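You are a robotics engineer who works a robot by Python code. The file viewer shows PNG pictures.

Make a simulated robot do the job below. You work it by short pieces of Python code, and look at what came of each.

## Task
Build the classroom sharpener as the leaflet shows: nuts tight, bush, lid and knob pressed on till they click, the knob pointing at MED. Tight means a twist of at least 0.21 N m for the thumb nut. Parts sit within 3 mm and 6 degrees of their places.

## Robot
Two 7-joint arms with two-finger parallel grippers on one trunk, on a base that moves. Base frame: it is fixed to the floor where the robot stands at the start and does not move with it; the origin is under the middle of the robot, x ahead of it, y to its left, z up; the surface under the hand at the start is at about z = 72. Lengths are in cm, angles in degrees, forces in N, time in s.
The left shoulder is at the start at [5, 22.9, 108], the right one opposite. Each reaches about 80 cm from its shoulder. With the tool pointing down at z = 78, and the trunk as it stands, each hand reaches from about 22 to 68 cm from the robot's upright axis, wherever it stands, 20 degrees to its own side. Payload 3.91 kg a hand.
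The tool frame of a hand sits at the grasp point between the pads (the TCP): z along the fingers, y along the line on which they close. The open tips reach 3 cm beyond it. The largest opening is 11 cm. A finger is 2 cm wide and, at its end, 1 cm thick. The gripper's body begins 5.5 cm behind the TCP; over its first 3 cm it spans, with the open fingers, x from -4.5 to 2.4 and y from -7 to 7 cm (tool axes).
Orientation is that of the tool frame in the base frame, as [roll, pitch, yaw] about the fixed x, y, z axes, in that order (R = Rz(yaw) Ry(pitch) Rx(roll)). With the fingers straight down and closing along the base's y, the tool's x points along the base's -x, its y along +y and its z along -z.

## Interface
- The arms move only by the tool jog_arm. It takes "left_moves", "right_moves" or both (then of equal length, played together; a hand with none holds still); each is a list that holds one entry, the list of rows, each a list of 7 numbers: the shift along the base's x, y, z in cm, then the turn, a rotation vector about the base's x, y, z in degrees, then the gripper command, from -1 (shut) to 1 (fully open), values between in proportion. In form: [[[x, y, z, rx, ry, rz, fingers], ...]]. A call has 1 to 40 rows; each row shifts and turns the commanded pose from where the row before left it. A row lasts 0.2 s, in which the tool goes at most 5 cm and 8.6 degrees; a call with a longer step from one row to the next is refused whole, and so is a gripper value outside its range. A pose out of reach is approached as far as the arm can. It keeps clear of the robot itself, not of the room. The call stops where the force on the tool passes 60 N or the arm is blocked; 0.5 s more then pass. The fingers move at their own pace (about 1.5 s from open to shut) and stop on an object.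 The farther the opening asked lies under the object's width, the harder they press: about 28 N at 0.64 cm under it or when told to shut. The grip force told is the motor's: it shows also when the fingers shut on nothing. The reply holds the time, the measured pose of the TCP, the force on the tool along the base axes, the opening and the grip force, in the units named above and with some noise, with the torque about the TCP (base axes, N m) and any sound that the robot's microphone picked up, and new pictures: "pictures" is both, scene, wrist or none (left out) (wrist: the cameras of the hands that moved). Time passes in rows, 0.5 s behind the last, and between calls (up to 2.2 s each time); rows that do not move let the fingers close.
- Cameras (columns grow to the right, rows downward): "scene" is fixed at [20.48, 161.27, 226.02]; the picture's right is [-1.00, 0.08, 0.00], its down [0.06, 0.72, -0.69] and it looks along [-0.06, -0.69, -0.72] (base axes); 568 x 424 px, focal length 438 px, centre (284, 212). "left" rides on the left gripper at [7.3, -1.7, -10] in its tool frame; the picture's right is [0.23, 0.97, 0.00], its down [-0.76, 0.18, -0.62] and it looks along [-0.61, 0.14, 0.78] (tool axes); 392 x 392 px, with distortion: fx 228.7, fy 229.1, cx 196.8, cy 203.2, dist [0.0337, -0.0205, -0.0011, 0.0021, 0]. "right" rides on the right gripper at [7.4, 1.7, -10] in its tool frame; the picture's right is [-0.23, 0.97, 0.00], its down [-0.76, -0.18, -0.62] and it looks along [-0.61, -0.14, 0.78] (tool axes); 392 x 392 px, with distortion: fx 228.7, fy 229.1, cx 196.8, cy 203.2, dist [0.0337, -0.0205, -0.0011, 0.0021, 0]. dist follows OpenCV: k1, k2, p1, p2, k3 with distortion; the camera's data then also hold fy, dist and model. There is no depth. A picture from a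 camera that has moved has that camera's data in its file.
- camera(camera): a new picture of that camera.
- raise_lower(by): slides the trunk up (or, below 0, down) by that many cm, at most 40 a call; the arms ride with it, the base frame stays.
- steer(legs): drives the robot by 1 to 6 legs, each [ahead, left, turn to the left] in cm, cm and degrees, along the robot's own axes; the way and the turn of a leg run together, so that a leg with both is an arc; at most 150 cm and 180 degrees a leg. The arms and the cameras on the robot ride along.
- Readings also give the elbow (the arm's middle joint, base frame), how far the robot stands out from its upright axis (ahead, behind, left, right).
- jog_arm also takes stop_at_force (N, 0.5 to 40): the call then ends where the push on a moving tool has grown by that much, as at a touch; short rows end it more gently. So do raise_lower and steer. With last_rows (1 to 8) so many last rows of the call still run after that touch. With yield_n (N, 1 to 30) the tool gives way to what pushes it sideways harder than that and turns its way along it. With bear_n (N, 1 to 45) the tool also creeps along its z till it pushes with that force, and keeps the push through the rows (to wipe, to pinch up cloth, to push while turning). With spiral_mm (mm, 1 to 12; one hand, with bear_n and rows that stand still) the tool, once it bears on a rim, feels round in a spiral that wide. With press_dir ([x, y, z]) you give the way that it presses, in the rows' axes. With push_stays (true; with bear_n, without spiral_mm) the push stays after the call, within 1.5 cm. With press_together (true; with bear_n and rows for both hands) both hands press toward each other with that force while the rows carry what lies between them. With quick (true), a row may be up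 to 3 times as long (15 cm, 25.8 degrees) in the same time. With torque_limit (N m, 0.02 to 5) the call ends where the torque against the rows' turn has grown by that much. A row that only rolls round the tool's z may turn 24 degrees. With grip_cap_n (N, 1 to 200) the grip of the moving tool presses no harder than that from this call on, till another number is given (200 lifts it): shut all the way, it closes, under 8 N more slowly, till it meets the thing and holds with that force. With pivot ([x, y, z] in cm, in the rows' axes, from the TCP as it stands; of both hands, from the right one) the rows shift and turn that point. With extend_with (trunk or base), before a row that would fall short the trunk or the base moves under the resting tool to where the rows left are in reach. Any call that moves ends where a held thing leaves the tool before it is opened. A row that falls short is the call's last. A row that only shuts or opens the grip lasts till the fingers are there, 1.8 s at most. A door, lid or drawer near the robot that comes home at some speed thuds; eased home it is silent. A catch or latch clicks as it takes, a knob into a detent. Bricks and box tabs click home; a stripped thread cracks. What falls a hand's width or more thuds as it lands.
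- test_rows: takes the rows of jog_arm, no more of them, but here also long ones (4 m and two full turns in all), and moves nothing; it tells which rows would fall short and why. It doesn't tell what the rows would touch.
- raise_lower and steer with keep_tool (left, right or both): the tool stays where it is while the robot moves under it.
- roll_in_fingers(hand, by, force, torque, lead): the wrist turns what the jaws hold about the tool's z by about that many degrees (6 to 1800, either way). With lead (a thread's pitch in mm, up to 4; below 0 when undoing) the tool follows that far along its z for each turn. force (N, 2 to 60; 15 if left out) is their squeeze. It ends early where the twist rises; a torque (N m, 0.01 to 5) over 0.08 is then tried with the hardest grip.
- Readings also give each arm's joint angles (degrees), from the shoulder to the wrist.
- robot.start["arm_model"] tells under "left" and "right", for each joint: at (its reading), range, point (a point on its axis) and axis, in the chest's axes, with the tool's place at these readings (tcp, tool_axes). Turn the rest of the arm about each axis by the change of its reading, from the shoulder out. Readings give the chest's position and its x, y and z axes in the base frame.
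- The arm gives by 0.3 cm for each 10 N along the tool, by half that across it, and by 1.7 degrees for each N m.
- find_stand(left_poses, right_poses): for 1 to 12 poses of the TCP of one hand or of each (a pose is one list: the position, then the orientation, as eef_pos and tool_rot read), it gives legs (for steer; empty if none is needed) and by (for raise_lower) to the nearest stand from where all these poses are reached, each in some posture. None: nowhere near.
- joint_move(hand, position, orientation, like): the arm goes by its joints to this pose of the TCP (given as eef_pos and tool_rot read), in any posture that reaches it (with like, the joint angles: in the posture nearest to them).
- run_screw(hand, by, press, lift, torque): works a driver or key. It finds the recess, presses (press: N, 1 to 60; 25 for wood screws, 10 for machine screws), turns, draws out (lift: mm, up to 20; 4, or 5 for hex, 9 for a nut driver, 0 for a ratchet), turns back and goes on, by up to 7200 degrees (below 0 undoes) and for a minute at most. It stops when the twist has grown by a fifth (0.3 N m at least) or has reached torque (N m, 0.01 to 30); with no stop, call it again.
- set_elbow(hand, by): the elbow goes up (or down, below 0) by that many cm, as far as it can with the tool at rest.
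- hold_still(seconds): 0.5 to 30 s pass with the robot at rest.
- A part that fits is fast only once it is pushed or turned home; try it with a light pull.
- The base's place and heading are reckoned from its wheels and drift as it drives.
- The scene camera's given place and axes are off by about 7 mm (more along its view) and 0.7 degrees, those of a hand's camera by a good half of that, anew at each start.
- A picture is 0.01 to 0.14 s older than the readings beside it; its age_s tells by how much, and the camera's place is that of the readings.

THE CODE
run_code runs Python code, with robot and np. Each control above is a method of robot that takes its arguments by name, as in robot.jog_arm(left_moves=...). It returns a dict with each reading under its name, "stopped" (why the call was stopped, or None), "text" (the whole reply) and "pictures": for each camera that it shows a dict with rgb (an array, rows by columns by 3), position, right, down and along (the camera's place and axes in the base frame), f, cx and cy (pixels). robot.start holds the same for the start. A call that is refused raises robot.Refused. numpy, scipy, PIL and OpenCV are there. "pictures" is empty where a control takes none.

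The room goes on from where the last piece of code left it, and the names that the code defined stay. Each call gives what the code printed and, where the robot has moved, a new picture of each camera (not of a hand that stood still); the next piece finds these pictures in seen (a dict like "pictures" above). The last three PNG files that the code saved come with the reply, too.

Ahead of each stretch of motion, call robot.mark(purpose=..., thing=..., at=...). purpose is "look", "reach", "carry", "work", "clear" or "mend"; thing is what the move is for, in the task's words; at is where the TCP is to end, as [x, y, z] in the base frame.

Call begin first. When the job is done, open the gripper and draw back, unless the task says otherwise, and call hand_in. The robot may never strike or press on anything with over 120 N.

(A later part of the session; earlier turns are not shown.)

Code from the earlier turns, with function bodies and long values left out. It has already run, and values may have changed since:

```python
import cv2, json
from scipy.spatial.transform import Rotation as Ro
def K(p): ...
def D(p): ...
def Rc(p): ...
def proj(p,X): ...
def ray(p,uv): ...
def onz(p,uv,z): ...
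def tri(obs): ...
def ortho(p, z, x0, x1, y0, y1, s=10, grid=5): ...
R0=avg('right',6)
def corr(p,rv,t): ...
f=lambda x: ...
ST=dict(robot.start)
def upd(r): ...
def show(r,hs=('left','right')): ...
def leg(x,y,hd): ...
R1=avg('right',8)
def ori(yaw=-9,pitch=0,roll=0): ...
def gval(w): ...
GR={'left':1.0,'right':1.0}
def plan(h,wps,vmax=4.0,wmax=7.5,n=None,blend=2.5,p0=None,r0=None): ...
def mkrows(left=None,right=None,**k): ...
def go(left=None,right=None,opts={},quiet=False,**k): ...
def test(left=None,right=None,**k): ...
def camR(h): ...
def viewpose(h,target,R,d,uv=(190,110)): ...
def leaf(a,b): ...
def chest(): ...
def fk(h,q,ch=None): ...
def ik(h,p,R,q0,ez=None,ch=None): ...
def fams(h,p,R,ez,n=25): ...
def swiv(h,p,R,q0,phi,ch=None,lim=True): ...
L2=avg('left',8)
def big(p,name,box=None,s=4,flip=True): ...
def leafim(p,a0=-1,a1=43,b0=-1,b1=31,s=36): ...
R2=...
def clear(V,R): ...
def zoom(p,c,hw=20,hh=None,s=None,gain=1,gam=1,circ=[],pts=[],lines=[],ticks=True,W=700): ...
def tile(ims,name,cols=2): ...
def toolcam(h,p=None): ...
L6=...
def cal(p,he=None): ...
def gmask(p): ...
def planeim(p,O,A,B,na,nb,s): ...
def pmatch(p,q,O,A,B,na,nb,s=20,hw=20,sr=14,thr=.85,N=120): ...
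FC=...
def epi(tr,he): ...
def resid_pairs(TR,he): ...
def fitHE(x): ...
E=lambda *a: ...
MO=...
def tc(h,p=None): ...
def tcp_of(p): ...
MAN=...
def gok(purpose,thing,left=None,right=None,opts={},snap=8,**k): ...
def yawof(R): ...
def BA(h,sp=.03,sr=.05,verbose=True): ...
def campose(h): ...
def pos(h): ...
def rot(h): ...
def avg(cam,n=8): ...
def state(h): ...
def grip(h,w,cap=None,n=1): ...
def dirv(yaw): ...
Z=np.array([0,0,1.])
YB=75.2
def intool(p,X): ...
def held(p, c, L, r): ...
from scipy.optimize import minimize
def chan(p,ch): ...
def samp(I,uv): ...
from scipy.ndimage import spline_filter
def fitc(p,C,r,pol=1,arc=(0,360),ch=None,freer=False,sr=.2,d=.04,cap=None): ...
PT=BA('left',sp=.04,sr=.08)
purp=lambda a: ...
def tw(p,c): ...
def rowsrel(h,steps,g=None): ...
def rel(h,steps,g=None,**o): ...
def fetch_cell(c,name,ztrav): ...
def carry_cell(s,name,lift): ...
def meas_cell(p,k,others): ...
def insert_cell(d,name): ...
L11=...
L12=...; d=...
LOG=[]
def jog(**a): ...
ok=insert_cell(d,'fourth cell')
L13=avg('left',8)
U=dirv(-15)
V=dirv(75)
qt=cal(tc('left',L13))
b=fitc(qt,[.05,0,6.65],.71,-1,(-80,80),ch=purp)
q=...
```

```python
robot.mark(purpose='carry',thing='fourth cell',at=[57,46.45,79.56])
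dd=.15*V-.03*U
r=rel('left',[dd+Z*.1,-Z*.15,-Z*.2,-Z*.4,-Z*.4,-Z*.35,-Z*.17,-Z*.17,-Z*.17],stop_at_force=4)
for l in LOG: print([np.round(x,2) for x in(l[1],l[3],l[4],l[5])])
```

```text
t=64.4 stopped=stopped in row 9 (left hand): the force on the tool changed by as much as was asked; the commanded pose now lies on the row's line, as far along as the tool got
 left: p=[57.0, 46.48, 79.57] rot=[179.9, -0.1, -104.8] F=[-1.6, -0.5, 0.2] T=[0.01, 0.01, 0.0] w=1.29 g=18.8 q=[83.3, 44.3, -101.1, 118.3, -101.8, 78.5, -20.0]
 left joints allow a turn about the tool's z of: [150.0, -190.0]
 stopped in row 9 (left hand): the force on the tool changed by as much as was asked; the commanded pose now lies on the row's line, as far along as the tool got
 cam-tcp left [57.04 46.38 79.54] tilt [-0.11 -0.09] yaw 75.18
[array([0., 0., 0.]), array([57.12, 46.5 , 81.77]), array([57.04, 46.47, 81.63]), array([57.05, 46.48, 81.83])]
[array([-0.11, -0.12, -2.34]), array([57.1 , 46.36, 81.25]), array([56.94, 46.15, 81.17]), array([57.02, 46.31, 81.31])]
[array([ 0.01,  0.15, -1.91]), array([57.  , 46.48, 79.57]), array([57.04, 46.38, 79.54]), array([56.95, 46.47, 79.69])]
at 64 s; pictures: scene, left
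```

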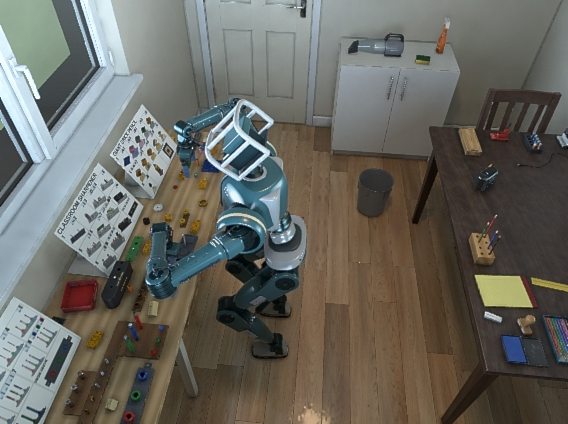

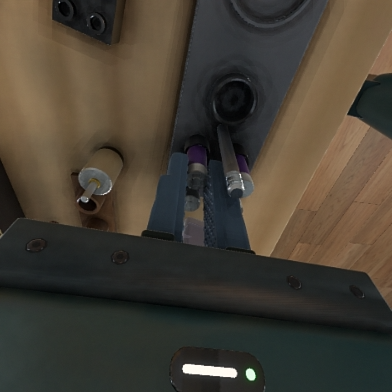

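```python
FB={'left':np.array([0,.04,.10]),'right':np.array([0,0,.05])}
FU={}
def fuse(h,update=True):
    cp,cR=campose(h);rp=np.array(ST[h+'_eef_pos']);rR=Ro.from_euler('xyz',ST[h+'_tool_rot'],degrees=True);a,b,_=fk(h,ST[h+'_joint angles'])
    if update: FB[h]=.75*FB[h]+.25*(a-(cp+rp)/2)
    FU[h]=((cp+rp+a-FB[h])/3,Ro.concatenate([cR,rR,Ro.from_matrix(b)]).mean())
def upd(r):
    for k,v in r.items():
        if k!='pictures': ST[k]=v
    for h in('left','right'): fuse(h,False)
    return r
def jog(**a):
    r=upd(robot.jog_arm(**a))
    for h in('left','right'):
        if h+'_moves' in a:
            GR[h]=a[h+'_moves'][0][-1][6];fuse(h)
            LOG.append((h,np.array(a[h+'_moves'][0])[:,:3].sum(0),r['stopped'],np.array(r[h+'_eef_pos']),campose(h)[0],fk(h,r[h+'_joint angles'])[0]))
    return r
def pos(h): return FU[h][0].copy()
def rot(h): return FU[h][1]
for h in('left','right'): fuse(h,False)
def avg(cam,n=8):
    ps=[robot.camera(camera=cam)['pictures'][cam] for _ in range(n)]
    q=dict(ps[-1]);q['f32']=np.mean([x['rgb'].astype(np.float32) for x in ps],0);q['rgb']=np.clip(q['f32']+.5,0,255).astype(np.uint8)
    q['cam']=cam
    if cam!='scene':
        q['w']=ST[cam+'_gripper_width'];q['tp'],q['tR']=pos(cam),rot(cam);Rt=q['tR'].as_matrix()
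        q['position']=q['tp']+Rt@MO[cam][0];q['right'],q['down'],q['along']=MO[cam][1]@Rt.T
    return q
def state(h):
    tp,tR=pos(h),rot(h);print(' tcp',h,tp.round(2),'tilt',np.degrees(tR.apply([0,0,1])[:2]).round(2),'yaw',yawof(tR).round(2))
def show(r,hs=('left','right')):
    s=f"t={r.get('clock')} stopped={r['stopped']}"
    for h in hs:
        s+=f"\n {h}: p={r[h+'_eef_pos']} F={r[h+'_contact_force']} T={r[h+'_torque']} w={r[h+'_gripper_width']} g={r[h+'_gripper_force']} q={r[h+'_joint angles']}"
        if h+'_mean force' in r: s+=f" meanF={r[h+'_mean force']}"
    known=set(robot.start.keys())
    for k in r:
        if k not in known and 'mean force' not in k and 'joints allow' not in k and not k.startswith('stopped'): s+=f"\n {k}: {r[k]}"
    print(s)
def release(h,w,thing):
    robot.mark(purpose='clear',thing=thing,at=(pos(h)+Z*2).tolist());return jog(**rowsrel(h,[[0,0,0]],gval(w)))
release('left',1.85,'fourth cell')
p0=pos('left');g=np.array([64.47,47.84,76.9])
P4=gok('reach','motor',left=[(p0+Z*2.6,ori(YB),gval(1.85)),([*g[:2],81.8],ori(YB),gval(3.7)),(g,ori(YB),gval(3.6))],vmax=3,blend=1.0,snap=4)
grip('left',0,cap=20)
p0=pos('left');hv=np.array([*PT['cup'][:2],76.9+2.2+.6])
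L14=gok('carry','motor',left=[(p0+Z*3.3,ori(YB)),(hv+Z*.6+U*3-V*.2,ori(YB)),(hv,ori(YB))],vmax=3,blend=1.0)
q=cal(L14);tile([zoom(cal(P4),(195,175),45,circ=[(PT['motor'],1.2)]),zoom(q,(195,170),45,gain=1.6,gam=.8,circ=[(PT['cup'],1.26)]+held(L14,[0,0,1.35],3.55,1.2))],'a.png')
```

```text
t=66.9 stopped=None
 left: p=[64.58, 47.96, 76.91] F=[-0.1, 0.6, -0.8] T=[0.0, 0.0, -0.07] w=3.62 g=0.1 q=[80.4, 42.2, -99.8, 101.4, -100.7, 75.4, -34.3]
 cam-tcp left [64.49 47.89 76.89] tilt [ 0.21 -0.19] yaw 75.28 | aim [64.47 47.84 76.9 ]
t=68.2 stopped=None
 left: p=[64.53, 47.9, 76.93] F=[0.3, 0.2, 0.6] T=[0.0, 0.03, -0.06] w=2.28 g=16.9 q=[80.5, 42.2, -99.8, 101.5, -100.7, 75.5, -34.3] meanF=[0.14, -0.04, 0.16]
t=70.3 stopped=None
 left: p=[54.49, 42.92, 79.71] F=[0.2, -1.0, -0.2] T=[-0.01, 0.02, 0.04] w=2.28 g=16.4 q=[82.6, 37.8, -100.5, 119.9, -102.5, 80.4, -11.8]
 cam-tcp left [54.37 42.95 79.68] tilt [-0.18  0.39] yaw 75.3 | aim [54.43 42.92 79.7 ]
at 70 s; pictures: scene, left, a.png
```

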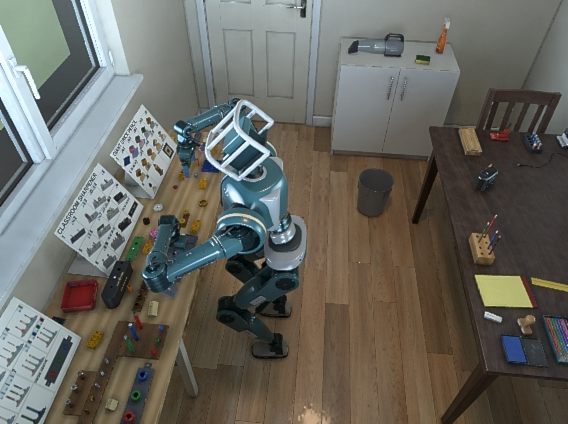

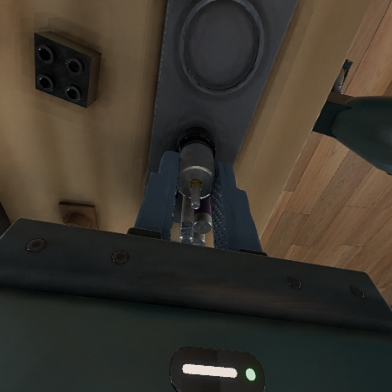

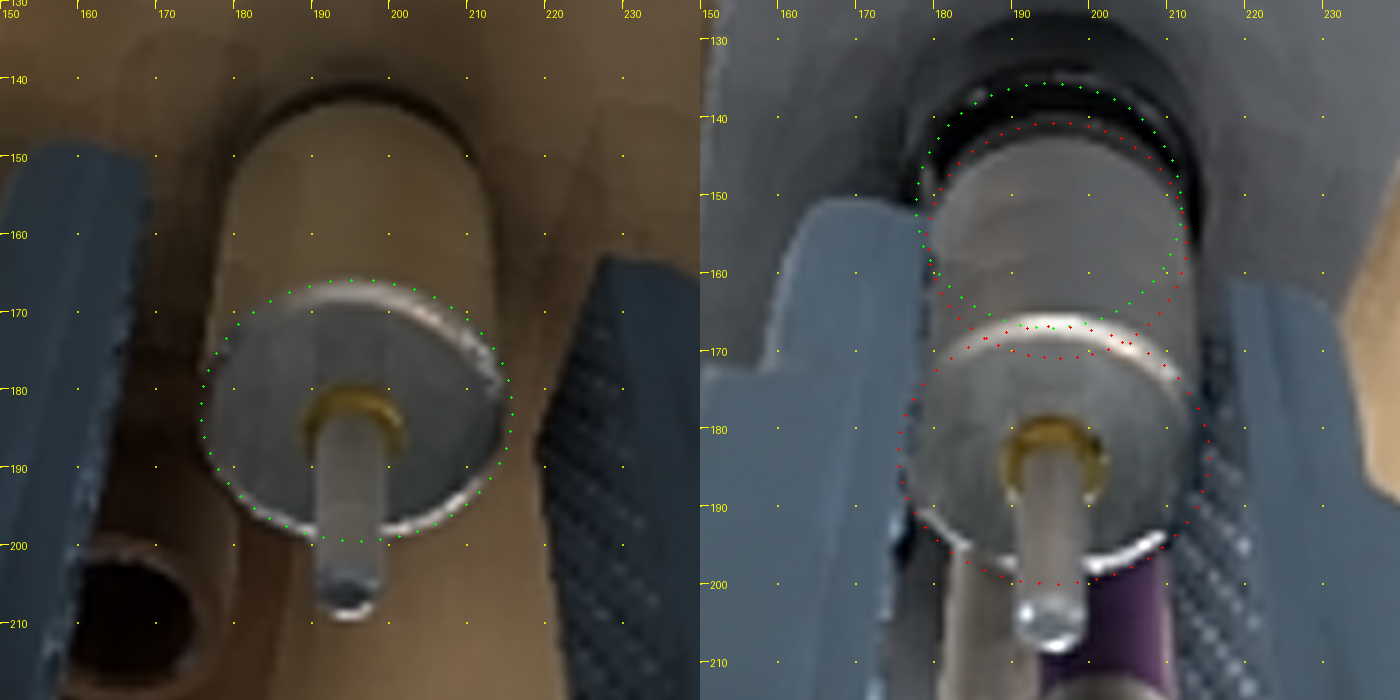

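```python
q=cal(L14);qt=cal(tc('left',L14))
c=fitc(q,PT['cup'],1.24,1,(185,330),sr=.16);b=fitc(qt,[0,0,4.65],1.2,-1,(-70,70),sr=.16);print(c,b,tw(L14,b+[0,0,.25]))
d=(c+PT['cup'])/2*0+c-tw(L14,b+[0,0,.25]);d[2]=0;print(d)
def insert(h,d,zrim,zend,thing,F=4,fine=.25):
    """zrim: TCP height where the part meets the rim, zend: where it is seated"""
    p0=pos(h);robot.mark(purpose='carry',thing=thing,at=[*(p0+d)[:2].tolist(),zend])
    st=[np.array([d[0],d[1],-min(.15,max(0,p0[2]-zrim-.3))])];z=p0[2]+st[0][2]
    while z>zend-.25:
        s=.45
        if z-s<zrim+.15 and z>zrim-.25: s=fine
        if z-s<zend+.2: s=.17
        st.append(-Z*s);z-=s
    return rel(h,st,stop_at_force=F)
if np.linalg.norm(d)<.2: insert('left',d,79.1,77.82,'motor')
```

```text
[54.41095035 42.87532447 74.2       ] [ 0.19231553 -0.03916373  4.65      ] [54.33903034 42.78215617 74.78047682]
[0.07192001 0.0931683  0.        ]
t=72.4 stopped=stopped in row 8 (left hand): the force on the tool changed by as much as was asked; the commanded pose now lies on the row's line, as far along as the tool got
 left: p=[54.43, 42.93, 78.25] F=[0.1, 0.4, 0.4] T=[0.04, 0.02, 0.0] w=2.28 g=16.8 q=[80.9, 37.4, -101.5, 118.8, -104.6, 79.1, -12.0]
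 tcp left [54.47 42.93 78.13] tilt [-0.17  0.35] yaw 75.22
at 72 s; pictures: scene, left
```

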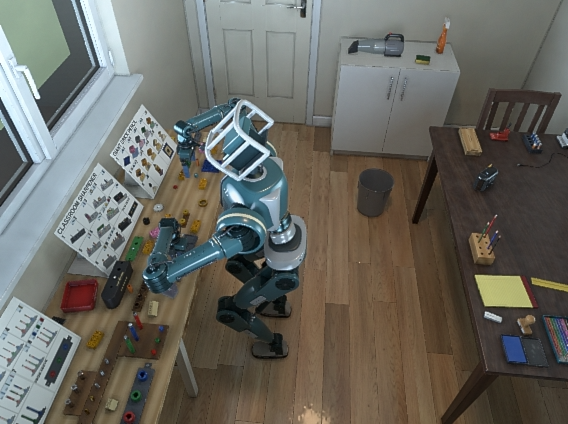

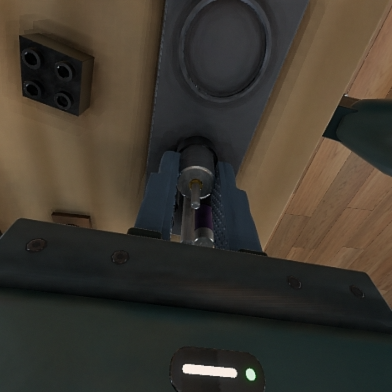

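```python
L15=avg('left',8);q=cal(L15)
gold=lambda a:(a[...,0]+a[...,1])/2-a[...,2]
PT['seat']=np.array([52.5,36.0,73.35])
for p in(L15,L14,L6,L2):
    for r0,pol in((2.3,1),(2.55,-1)): c,r=fitc(cal(p),PT['seat'],r0,pol,freer=True,sr=.4);print(c.round(2),round(r,2))
tile([zoom(q,(195,165),40,gain=1.8,gam=.8,circ=[(PT['cup'],1.45)]),zoom(q,(225,52),60,gain=2.5,gam=.8,circ=[(PT['seat'],2.3)])],'a.png')
print(tri([(R0,np.array((284.5,33.5))),(R2,np.array((204.4,57.3)))]))
for z in(73,73.5): print(onz(R2,(204.4,57.3),z),np.linalg.norm(onz(R2,(186,57.3),z)-onz(R2,(222.8,57.3),z)),np.linalg.norm(onz(R2,(191.5,57.3),z)-onz(R2,(217,57.3),z)))
```

```text
[52.74 35.87 73.35] 2.3
[52.87 36.42 73.35] 2.48
[52.75 35.79 73.35] 2.32
[52.26 36.16 73.35] 2.48
[52.95 36.14 73.35] 2.29
[52.18 36.33 73.35] 2.55
[52.58 35.73 73.35] 2.31
[52.15 36.16 73.35] 2.55
(array([45.51257309,  6.35546322, 74.67986163]), [array([0. , 0.4]), array([-0.1, -0.4])])
[45.74476958  6.32680645 73.        ] 4.432473553976711 3.071543457212472
[45.68802089  6.33541008 73.5       ] 4.364760850738448 3.024621009042407
at 72 s; pictures: a.png
```

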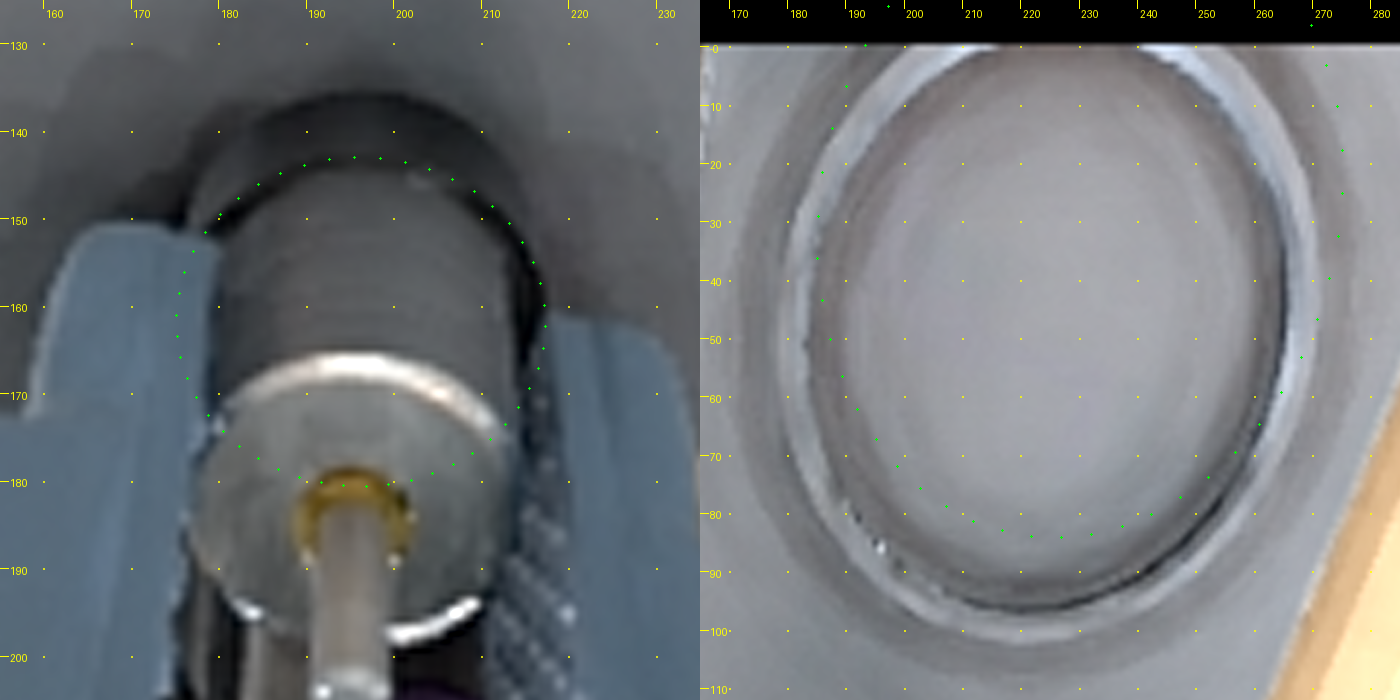

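```python
PT['seat']=np.array([52.75,36.55,73.35])
for p in(L15,L14,L6,L2,L11,L12):
    q=cal(p);arc=(0,360) if p in[L6] or p is L2 or p is L14 else (-20,170)
    c,r=fitc(q,PT['seat'],2.28,1,arc,freer=True,sr=.2);print(c.round(2),round(r,2))
```

```text
Traceback (most recent call last):
  File "code41", line 4, in <module>
    q=cal(p);arc=(0,360) if p in[L6] or p is L2 or p is L14 else (-20,170)
                            ^^^^^^^^
ValueError: The truth value of an array with more than one element is ambiguous. Use a.any() or a.all()
at 72 s; pictures: none, as the robot has not moved
```

```python
release('left',3.0,'motor')
p0=pos('left');YR=YB-180
L16,R3=gok('reach','brass ring',left=[(p0+Z*5,ori(YB),gval(3.2)),([62,46,87],ori(YB),gval(3.2)),([70,56,87],ori(YB),gval(3.2))],right=[([45.7,6.3,81],ori(YR),gval(7))],blend=1.5)
big(L16,'a.png',(0,0,392,260));big(R3,'b.png',(0,0,392,260))
```

```text
t=76.3 stopped=None
 left: p=[70.17, 56.03, 87.13] F=[-0.2, -0.6, 1.6] T=[-0.02, -0.02, 0.02] w=3.14 g=0.0 q=[90.4, 51.7, -93.6, 95.1, -89.8, 86.6, -52.3]
 right: p=[45.63, 6.43, 80.97] F=[-0.3, -0.4, 0.7] T=[-0.01, -0.02, -0.03] w=7.0 g=0.1 q=[86.4, 69.8, -103.4, 131.2, -102.5, 78.4, -21.5]
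 cam-tcp left [70.09 56.1  87.13] tilt [-0.17 -0.24] yaw 75.12 | aim [70 56 87]
 cam-tcp right [45.62  6.35 81.04] tilt [ 0.15 -0.3 ] yaw -104.83 | aim [45.7  6.3 81. ]
at 76 s; pictures: scene, right, left, a.png, b.png
```

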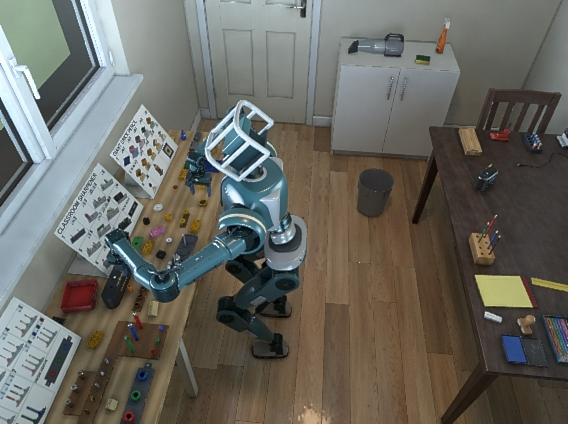

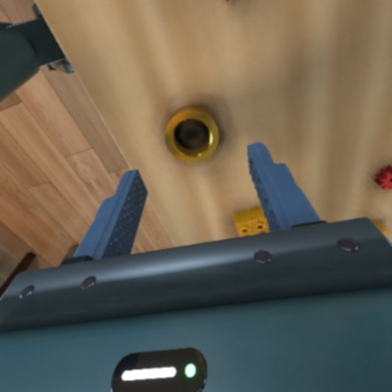

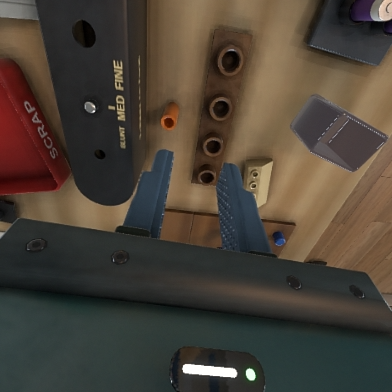

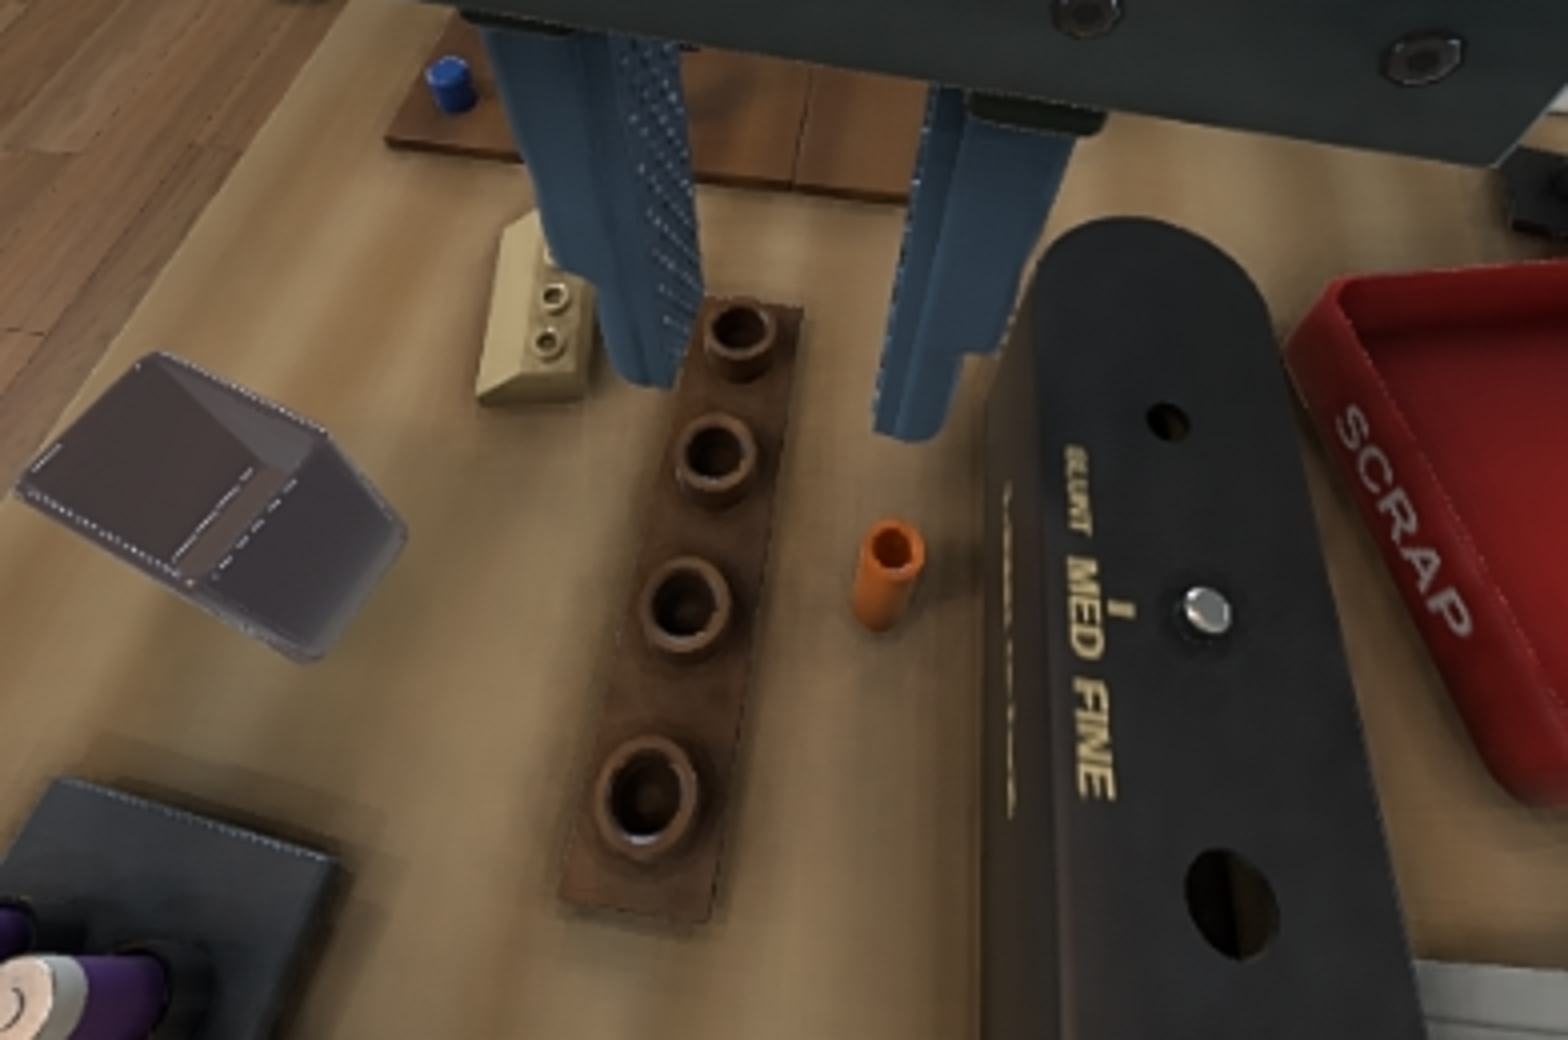

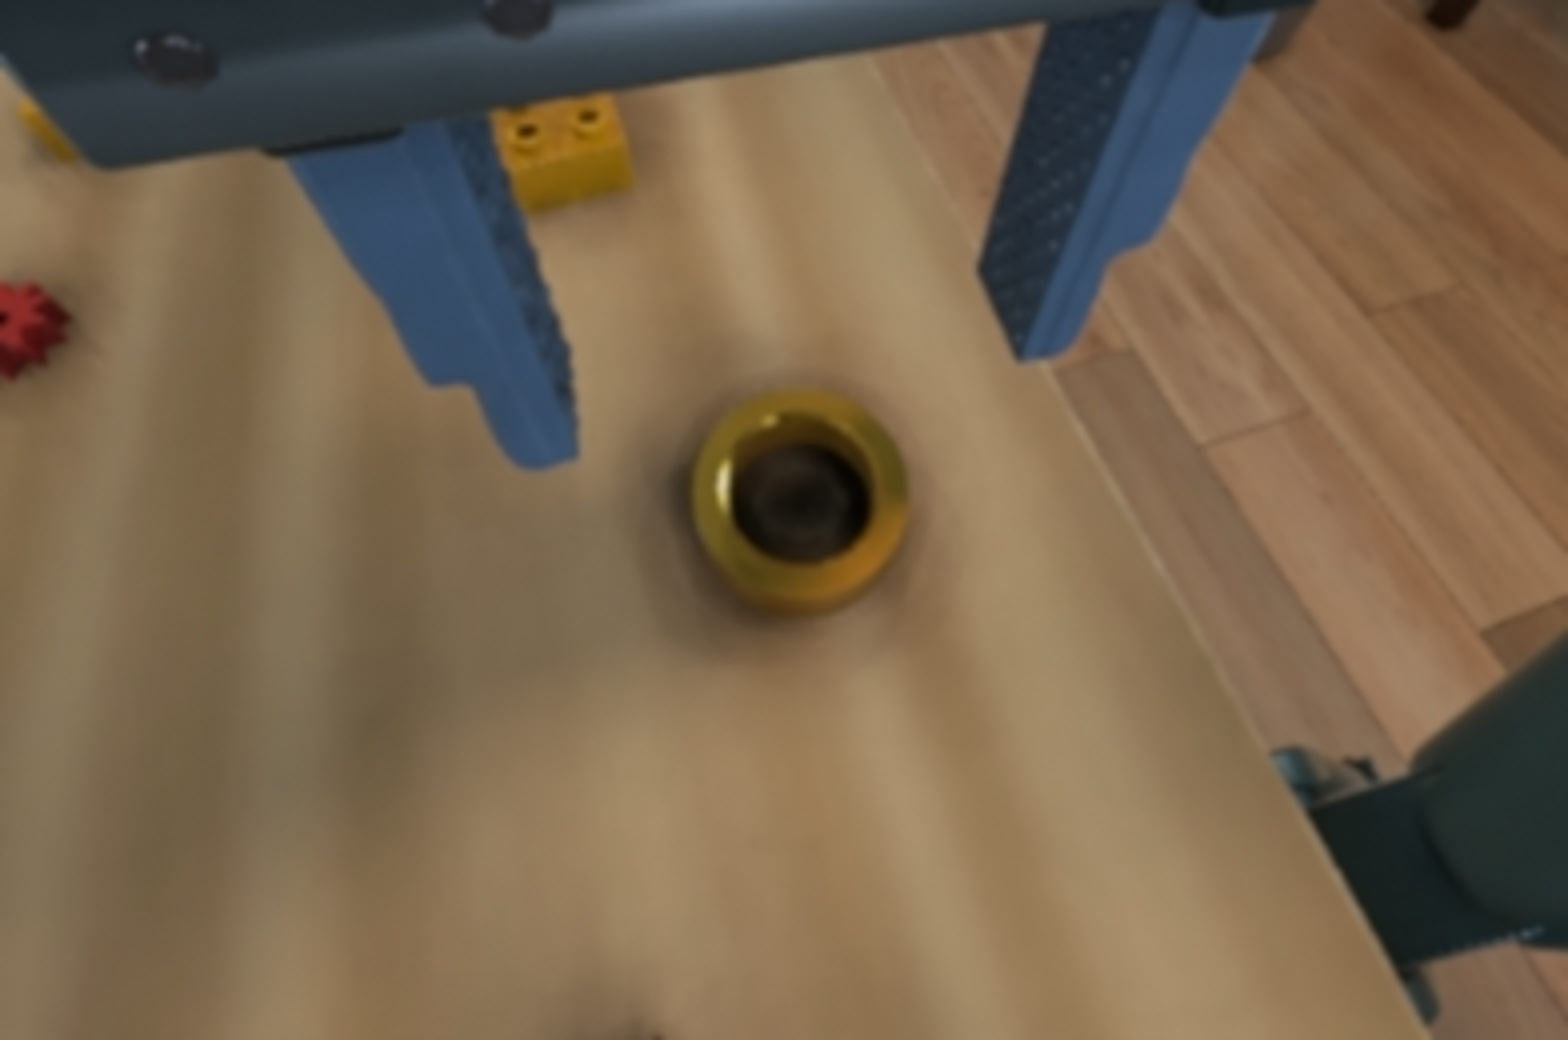

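```python
for p in(L15,L14,L6,L2,L11,L12):
    q=cal(p);arc=(0,360) if (p is L6 or p is L2 or p is L14) else (-20,170)
    c,r=fitc(q,PT['seat'],2.28,1,arc,freer=True,sr=.2);print(c.round(2),round(r,2))
def blob(p,uv,r=3,pol=-1,ch=None):
    I=chan(p,ch)*pol;uv=np.array(uv,float);Y,X=np.mgrid[:I.shape[0],:I.shape[1]]
    Ib=cv2.GaussianBlur(I,(0,0),r*.6)-cv2.GaussianBlur(I,(0,0),r*1.2);S_=spline_filter(Ib)
    s=minimize(lambda x:-samp(S_,x[None])[0],uv,method='Nelder-Mead',options=dict(xatol=.02,initial_simplex=np.r_[[uv],uv+np.eye(2)*.7]));return s.x
RP={'wg':[(R1,(130,128.3)),(R2,(257.5,187))],'rg':[(R1,(44.5,123.8)),(R2,(166.5,183.5))],'n1':[(R1,(149.3,16)),(R2,(333.5,87))],'n2':[(R1,(108.3,27.5)),(R2,(282.5,98.5))],
'y1':[(R2,(131,112.5)),(R3,(260,226.5))],'y2':[(R2,(126,100.3)),(R3,(244.5,230.5))],'k1':[(R1,(284.5,17))],'k2':[(R1,(297.3,16))]}
for k,o in RP.items():
    o2=[(p,blob(p,u,2.2)) for p,u in o];print(k,[u.round(1) for p,u in o2]);RP[k]=o2
tile([zoom(R3,(191,135),35),zoom(R3,(255,165),35),zoom(R3,(135,185),25),zoom(R3,(375,178),17)],'a.png')
```

```text
[52.74 36.79 73.35] 2.21
[52.73 36.85 73.35] 2.26
[52.75 36.89 73.35] 2.24
[52.85 36.76 73.35] 2.24
[52.84 36.76 73.35] 2.29
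[52.6  36.91 73.35] 2.19
wg [array([129.7, 127.4]), array([257. , 186.2])]
rg [array([ 43.1, 123.8]), array([166.2, 183.9])]
n1 [array([149.3,  15.5]), array([333.2,  86.6])]
n2 [array([108.3,  27.5]), array([282.4,  98.3])]
y1 [array([130.9, 112.4]), array([259.7, 226.7])]
y2 [array([125.7, 100. ]), array([244.4, 230.4])]
k1 [array([283.3,  15.5])]
k2 [array([297.2,  15.4])]
at 76 s; pictures: a.png
```

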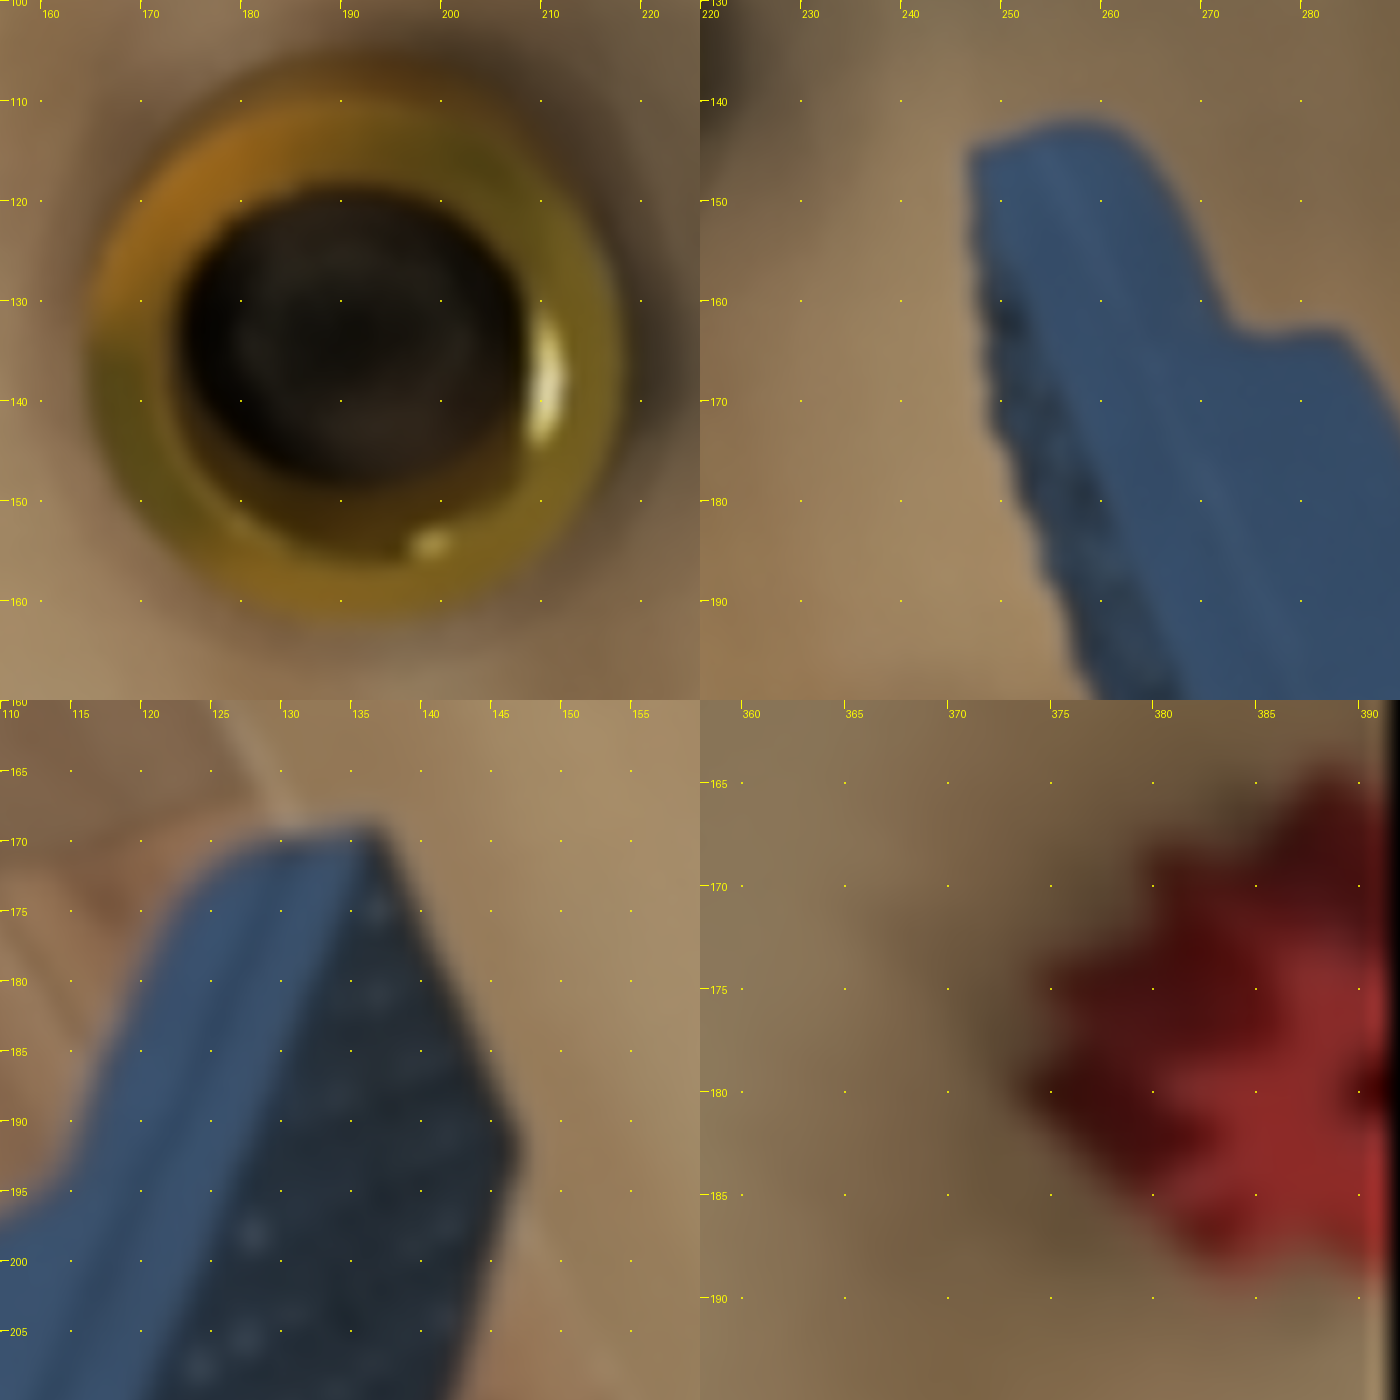

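```python
PT['seat']=np.array([52.77,36.83,73.35])
for k in('wg','rg','n1','n2','y1','y2'): MAN[k]=RP[k]
MAN['rg'][0]=(R1,(44,123.6));MAN['rg'].append((R3,(390.8,180)))
MAN['ring']=[(R2,(204.4,57.7)),(R3,(191.2,137.3))]
FC['right']+=[([1,3.5,3],(246.7,145)),([1,-3.5,3],(137,168.3)),([-1,-3.5,3],(147.5,191.8))]
# re-base the older right pictures on the mean of their two pose readings
def rebase(p):
    if p.get('rb'): return
    cp,cR=tcp_of(p);tp=(cp+p['tp'])/2;tR=Ro.concatenate([cR,p['tR']]).mean();Rt=tR.as_matrix();h=p['cam']
    p['tp'],p['tR']=tp,tR;p['position']=tp+Rt@MO[h][0];p['right'],p['down'],p['along']=MO[h][1]@Rt.T;p['rb']=1
for p in(R0,R1,R2): rebase(p)
PR=BA('right',sp=.05,sr=.08)
for p in(R2,R3):
    q=cal(p);print(fitc(q,[*PR['ring'][:2],73.2],2.2,-1,(0,360) if p is R2 else (130,400),ch=gold,freer=True),fitc(q,[*PR['ring'][:2],73.2],1.5,1,(0,360) if p is R2 else(-10,160),ch=gold,freer=True))
c=PR['ring'];tile([zoom(cal(R3),(191,135),35,circ=[(c,2.2),(c,1.5),([*c[:2],71.9],2.2,(255,0,0)),([*c[:2],71.9],1.5,(255,0,0))])],'a.png')
```

```text
HE [-0.73 -0.08  0.13] [ 0.205  0.161 -0.054] sd [0.24 0.18 0.16] [0.058 0.069 0.069] cost 7.3
dv [[-0.01  0.01  0.   -0.01 -0.    0.  ]
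 [-0.02  0.03 -0.   -0.02 -0.01 -0.01]
 [-0.02 -0.03  0.01  0.01 -0.02 -0.02]]
fingers [array([-0.4, -0.8]), array([0.6, 0.5]), array([-0.2, -0.1]), array([0.1, 1.3]), array([-0.8, -0.1]), array([ 0.5, -0.3]), array([0.8, 0.9])]
wg [66.65  8.28 72.46] [[-0.0, -0.3], [-0.3, 0.0]]
rg [60.11 -6.13 72.53] [[-0.2, -0.0], [-0.3, -0.4], [0.7, -0.4]]
n1 [54.08 20.02 74.82] [[-0.2, 0.1], [-0.2, -0.3]]
n2 [53.04 14.1  74.9 ] [[-0.1, -0.1], [-0.3, -0.1]]
y1 [47.42 -4.84 73.86] [[-0.3, -0.2], [0.3, -0.2]]
y2 [45.83 -4.63 73.85] [[-0.3, -0.2], [0.3, -0.2]]
ring [45.51  6.55 72.72] [[-0.3, -0.2], [0.2, -0.4]]
(array([45.52933923,  6.55591466, 73.2       ]), np.float64(2.168500298907663)) (array([45.4865876 ,  6.57946229, 73.2       ]), np.float64(1.4971861080930757))
(array([45.57435908,  6.65149366, 73.2       ]), np.float64(2.1752963299721157)) (array([45.59040063,  6.74359645, 73.2       ]), np.float64(1.4474493192346027))
at 76 s; pictures: a.png
```

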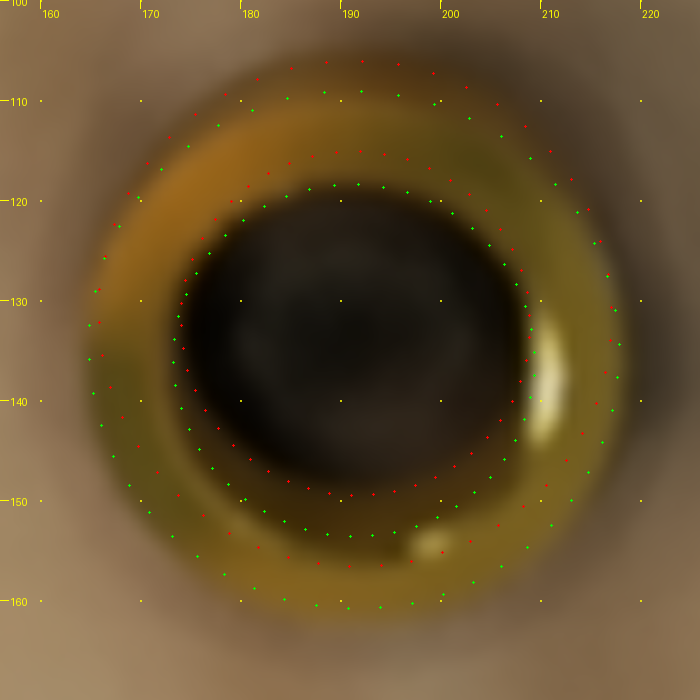

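```python
g=np.array([45.53,6.58,75.45])
P5=gok('reach','brass ring',right=[(g,ori(YR),gval(5.8))],vmax=2,snap=4)
grip('right',0,cap=20)
p0=pos('right');hv=np.array([*PT['seat'][:2],75.45+1.5+.7])+.1*V
R4=gok('carry','brass ring',right=[(p0+Z*4,ori(YR)),([50.5,27,86.5],ori(YR)),([*(hv+.3*V)[:2],86.3],ori(YR)),(hv,ori(YR))],blend=1.5)
q=cal(R4);tile([zoom(cal(P5),(190,170),55,circ=[([45.53,6.58,73.1],2.2)]),zoom(q,(190,170),55,gain=1.6,gam=.8,circ=[(PT['seat'],2.28),(PT['seat'],2.55)]+held(R4,[0,0,2.35],1.2,2.2))],'a.png')
```

```text
t=78.0 stopped=None
 right: p=[45.59, 6.51, 75.46] F=[0.8, 0.0, -0.1] T=[0.0, 0.01, -0.01] w=5.84 g=0.1 q=[78.9, 66.8, -106.6, 127.0, -110.4, 71.6, -20.3]
 cam-tcp right [45.57  6.55 75.46] tilt [0.02 0.09] yaw -104.77 | aim [45.53  6.58 75.45]
t=79.1 stopped=None
 right: p=[45.59, 6.51, 75.46] F=[-0.9, -0.6, -0.5] T=[-0.02, -0.01, 0.01] w=4.35 g=16.4 q=[78.8, 66.8, -106.6, 127.0, -110.4, 71.6, -20.3] meanF=[0.17, 0.05, -0.35]
t=82.4 stopped=None
 right: p=[52.81, 36.92, 77.59] F=[-1.3, -1.3, -0.2] T=[0.04, 0.01, 0.01] w=4.35 g=16.9 q=[81.5, 6.3, -101.7, 99.7, -100.7, 79.0, 10.9]
 cam-tcp right [52.77 36.91 77.62] tilt [0.04 0.11] yaw -104.8 | aim [52.8  36.93 77.65]
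at 82 s; pictures: scene, right, a.png
```

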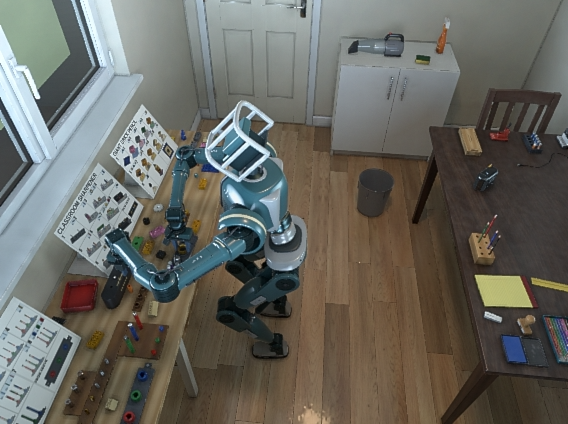

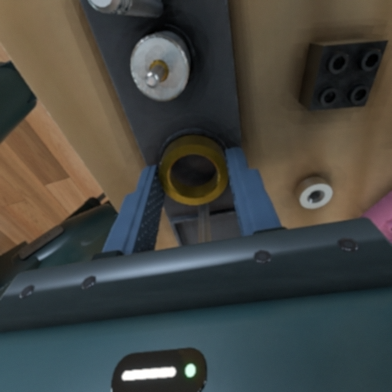

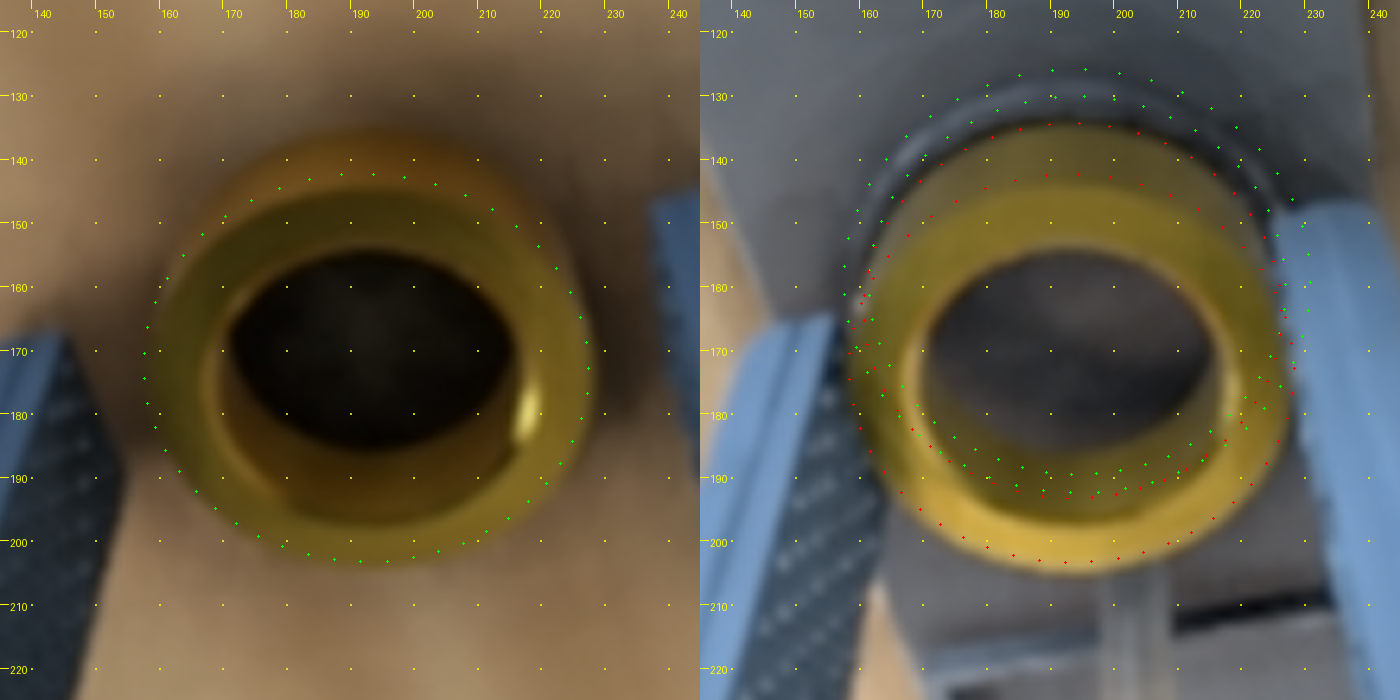

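```python
q=cal(R4);qt=cal(tc('right',R4))
c=fitc(q,PT['seat'],2.27,1,(10,140),sr=.12);c2=fitc(q,PT['seat'],2.55,-1,(10,140),sr=.12);b=fitc(qt,[0,0,3.55],2.2,-1,(-65,65),ch=gold,sr=.12);print(c,c2,b,tw(R4,b))
d=(c+c2+PT['seat'])/3-tw(R4,[(b[0])/2,0,3.55]);d[2]=0;print(d)
if np.linalg.norm(d)<.25: insert('right',d,76.95,76.55,'brass ring')
R5=avg('right',8);tile([zoom(cal(R5),(190,170),55,gain=1.6,gam=.8,circ=[(PT['seat'],2.55)])],'a.png')
```

```text
[52.71277934 36.87621417 73.35      ] [52.67421117 36.74977836 73.35      ] [ 0.01171265 -0.00563593  3.55      ] [52.76821568 36.93331069 74.07142215]
[-0.05317182 -0.10754481  0.        ]
t=84.3 stopped=stopped in row 7 (right hand): the force on the tool changed by as much as was asked; the commanded pose now lies on the row's line, as far along as the tool got
 right: p=[52.59, 36.69, 76.78] F=[-1.4, -0.6, 1.6] T=[-0.01, 0.04, -0.02] w=4.35 g=16.2 q=[80.7, 6.5, -102.4, 99.5, -101.5, 78.4, 10.9]
 tcp right [52.61 36.75 76.76] tilt [-0.07  0.08] yaw -104.83
at 84 s; pictures: scene, right, a.png
```

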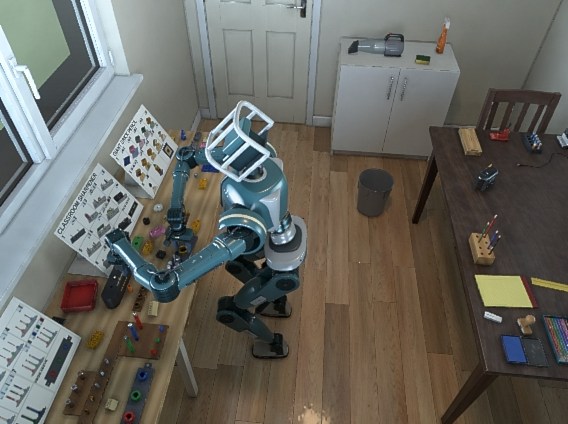

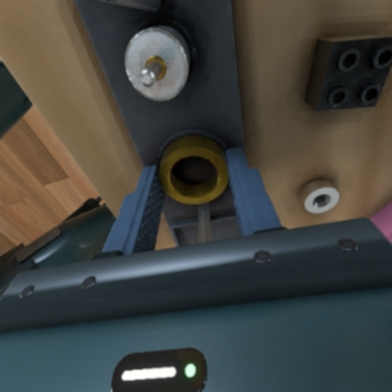

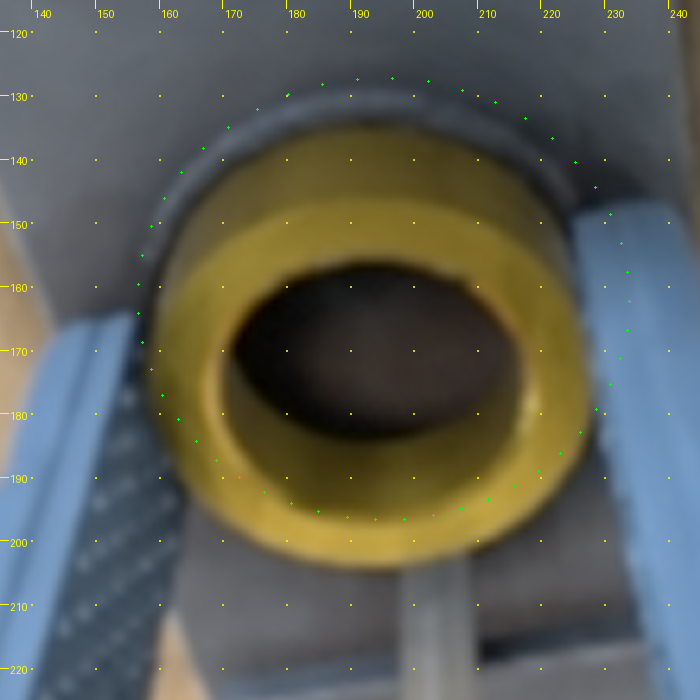

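```python
robot.mark(purpose='carry',thing='brass ring',at=(pos('right')-.1*V-.2*Z).tolist())
r=rel('right',[-.06*V,-.06*V,-Z*.1,-Z*.1,-Z*.1,-Z*.1,-Z*.1],stop_at_force=6)
R6=avg('right',8);tile([zoom(cal(R5),(190,170),55,gain=1.6,gam=.8),zoom(cal(R6),(190,170),55,gain=1.6,gam=.8,circ=[(PT['seat'],2.55)])],'a.png')
```

```text
t=86.2 stopped=stopped in row 7 (right hand): the force on the tool changed by as much as was asked; the commanded pose now lies on the row's line, as far along as the tool got
 right: p=[52.58, 36.69, 76.74] F=[0.1, 0.6, -2.2] T=[-0.03, 0.0, 0.01] w=4.35 g=16.2 q=[80.6, 6.5, -102.4, 99.6, -101.6, 78.3, 10.9]
 tcp right [52.58 36.78 76.72] tilt [-0.07  0.14] yaw -104.79
at 86 s; pictures: scene, a.png
```

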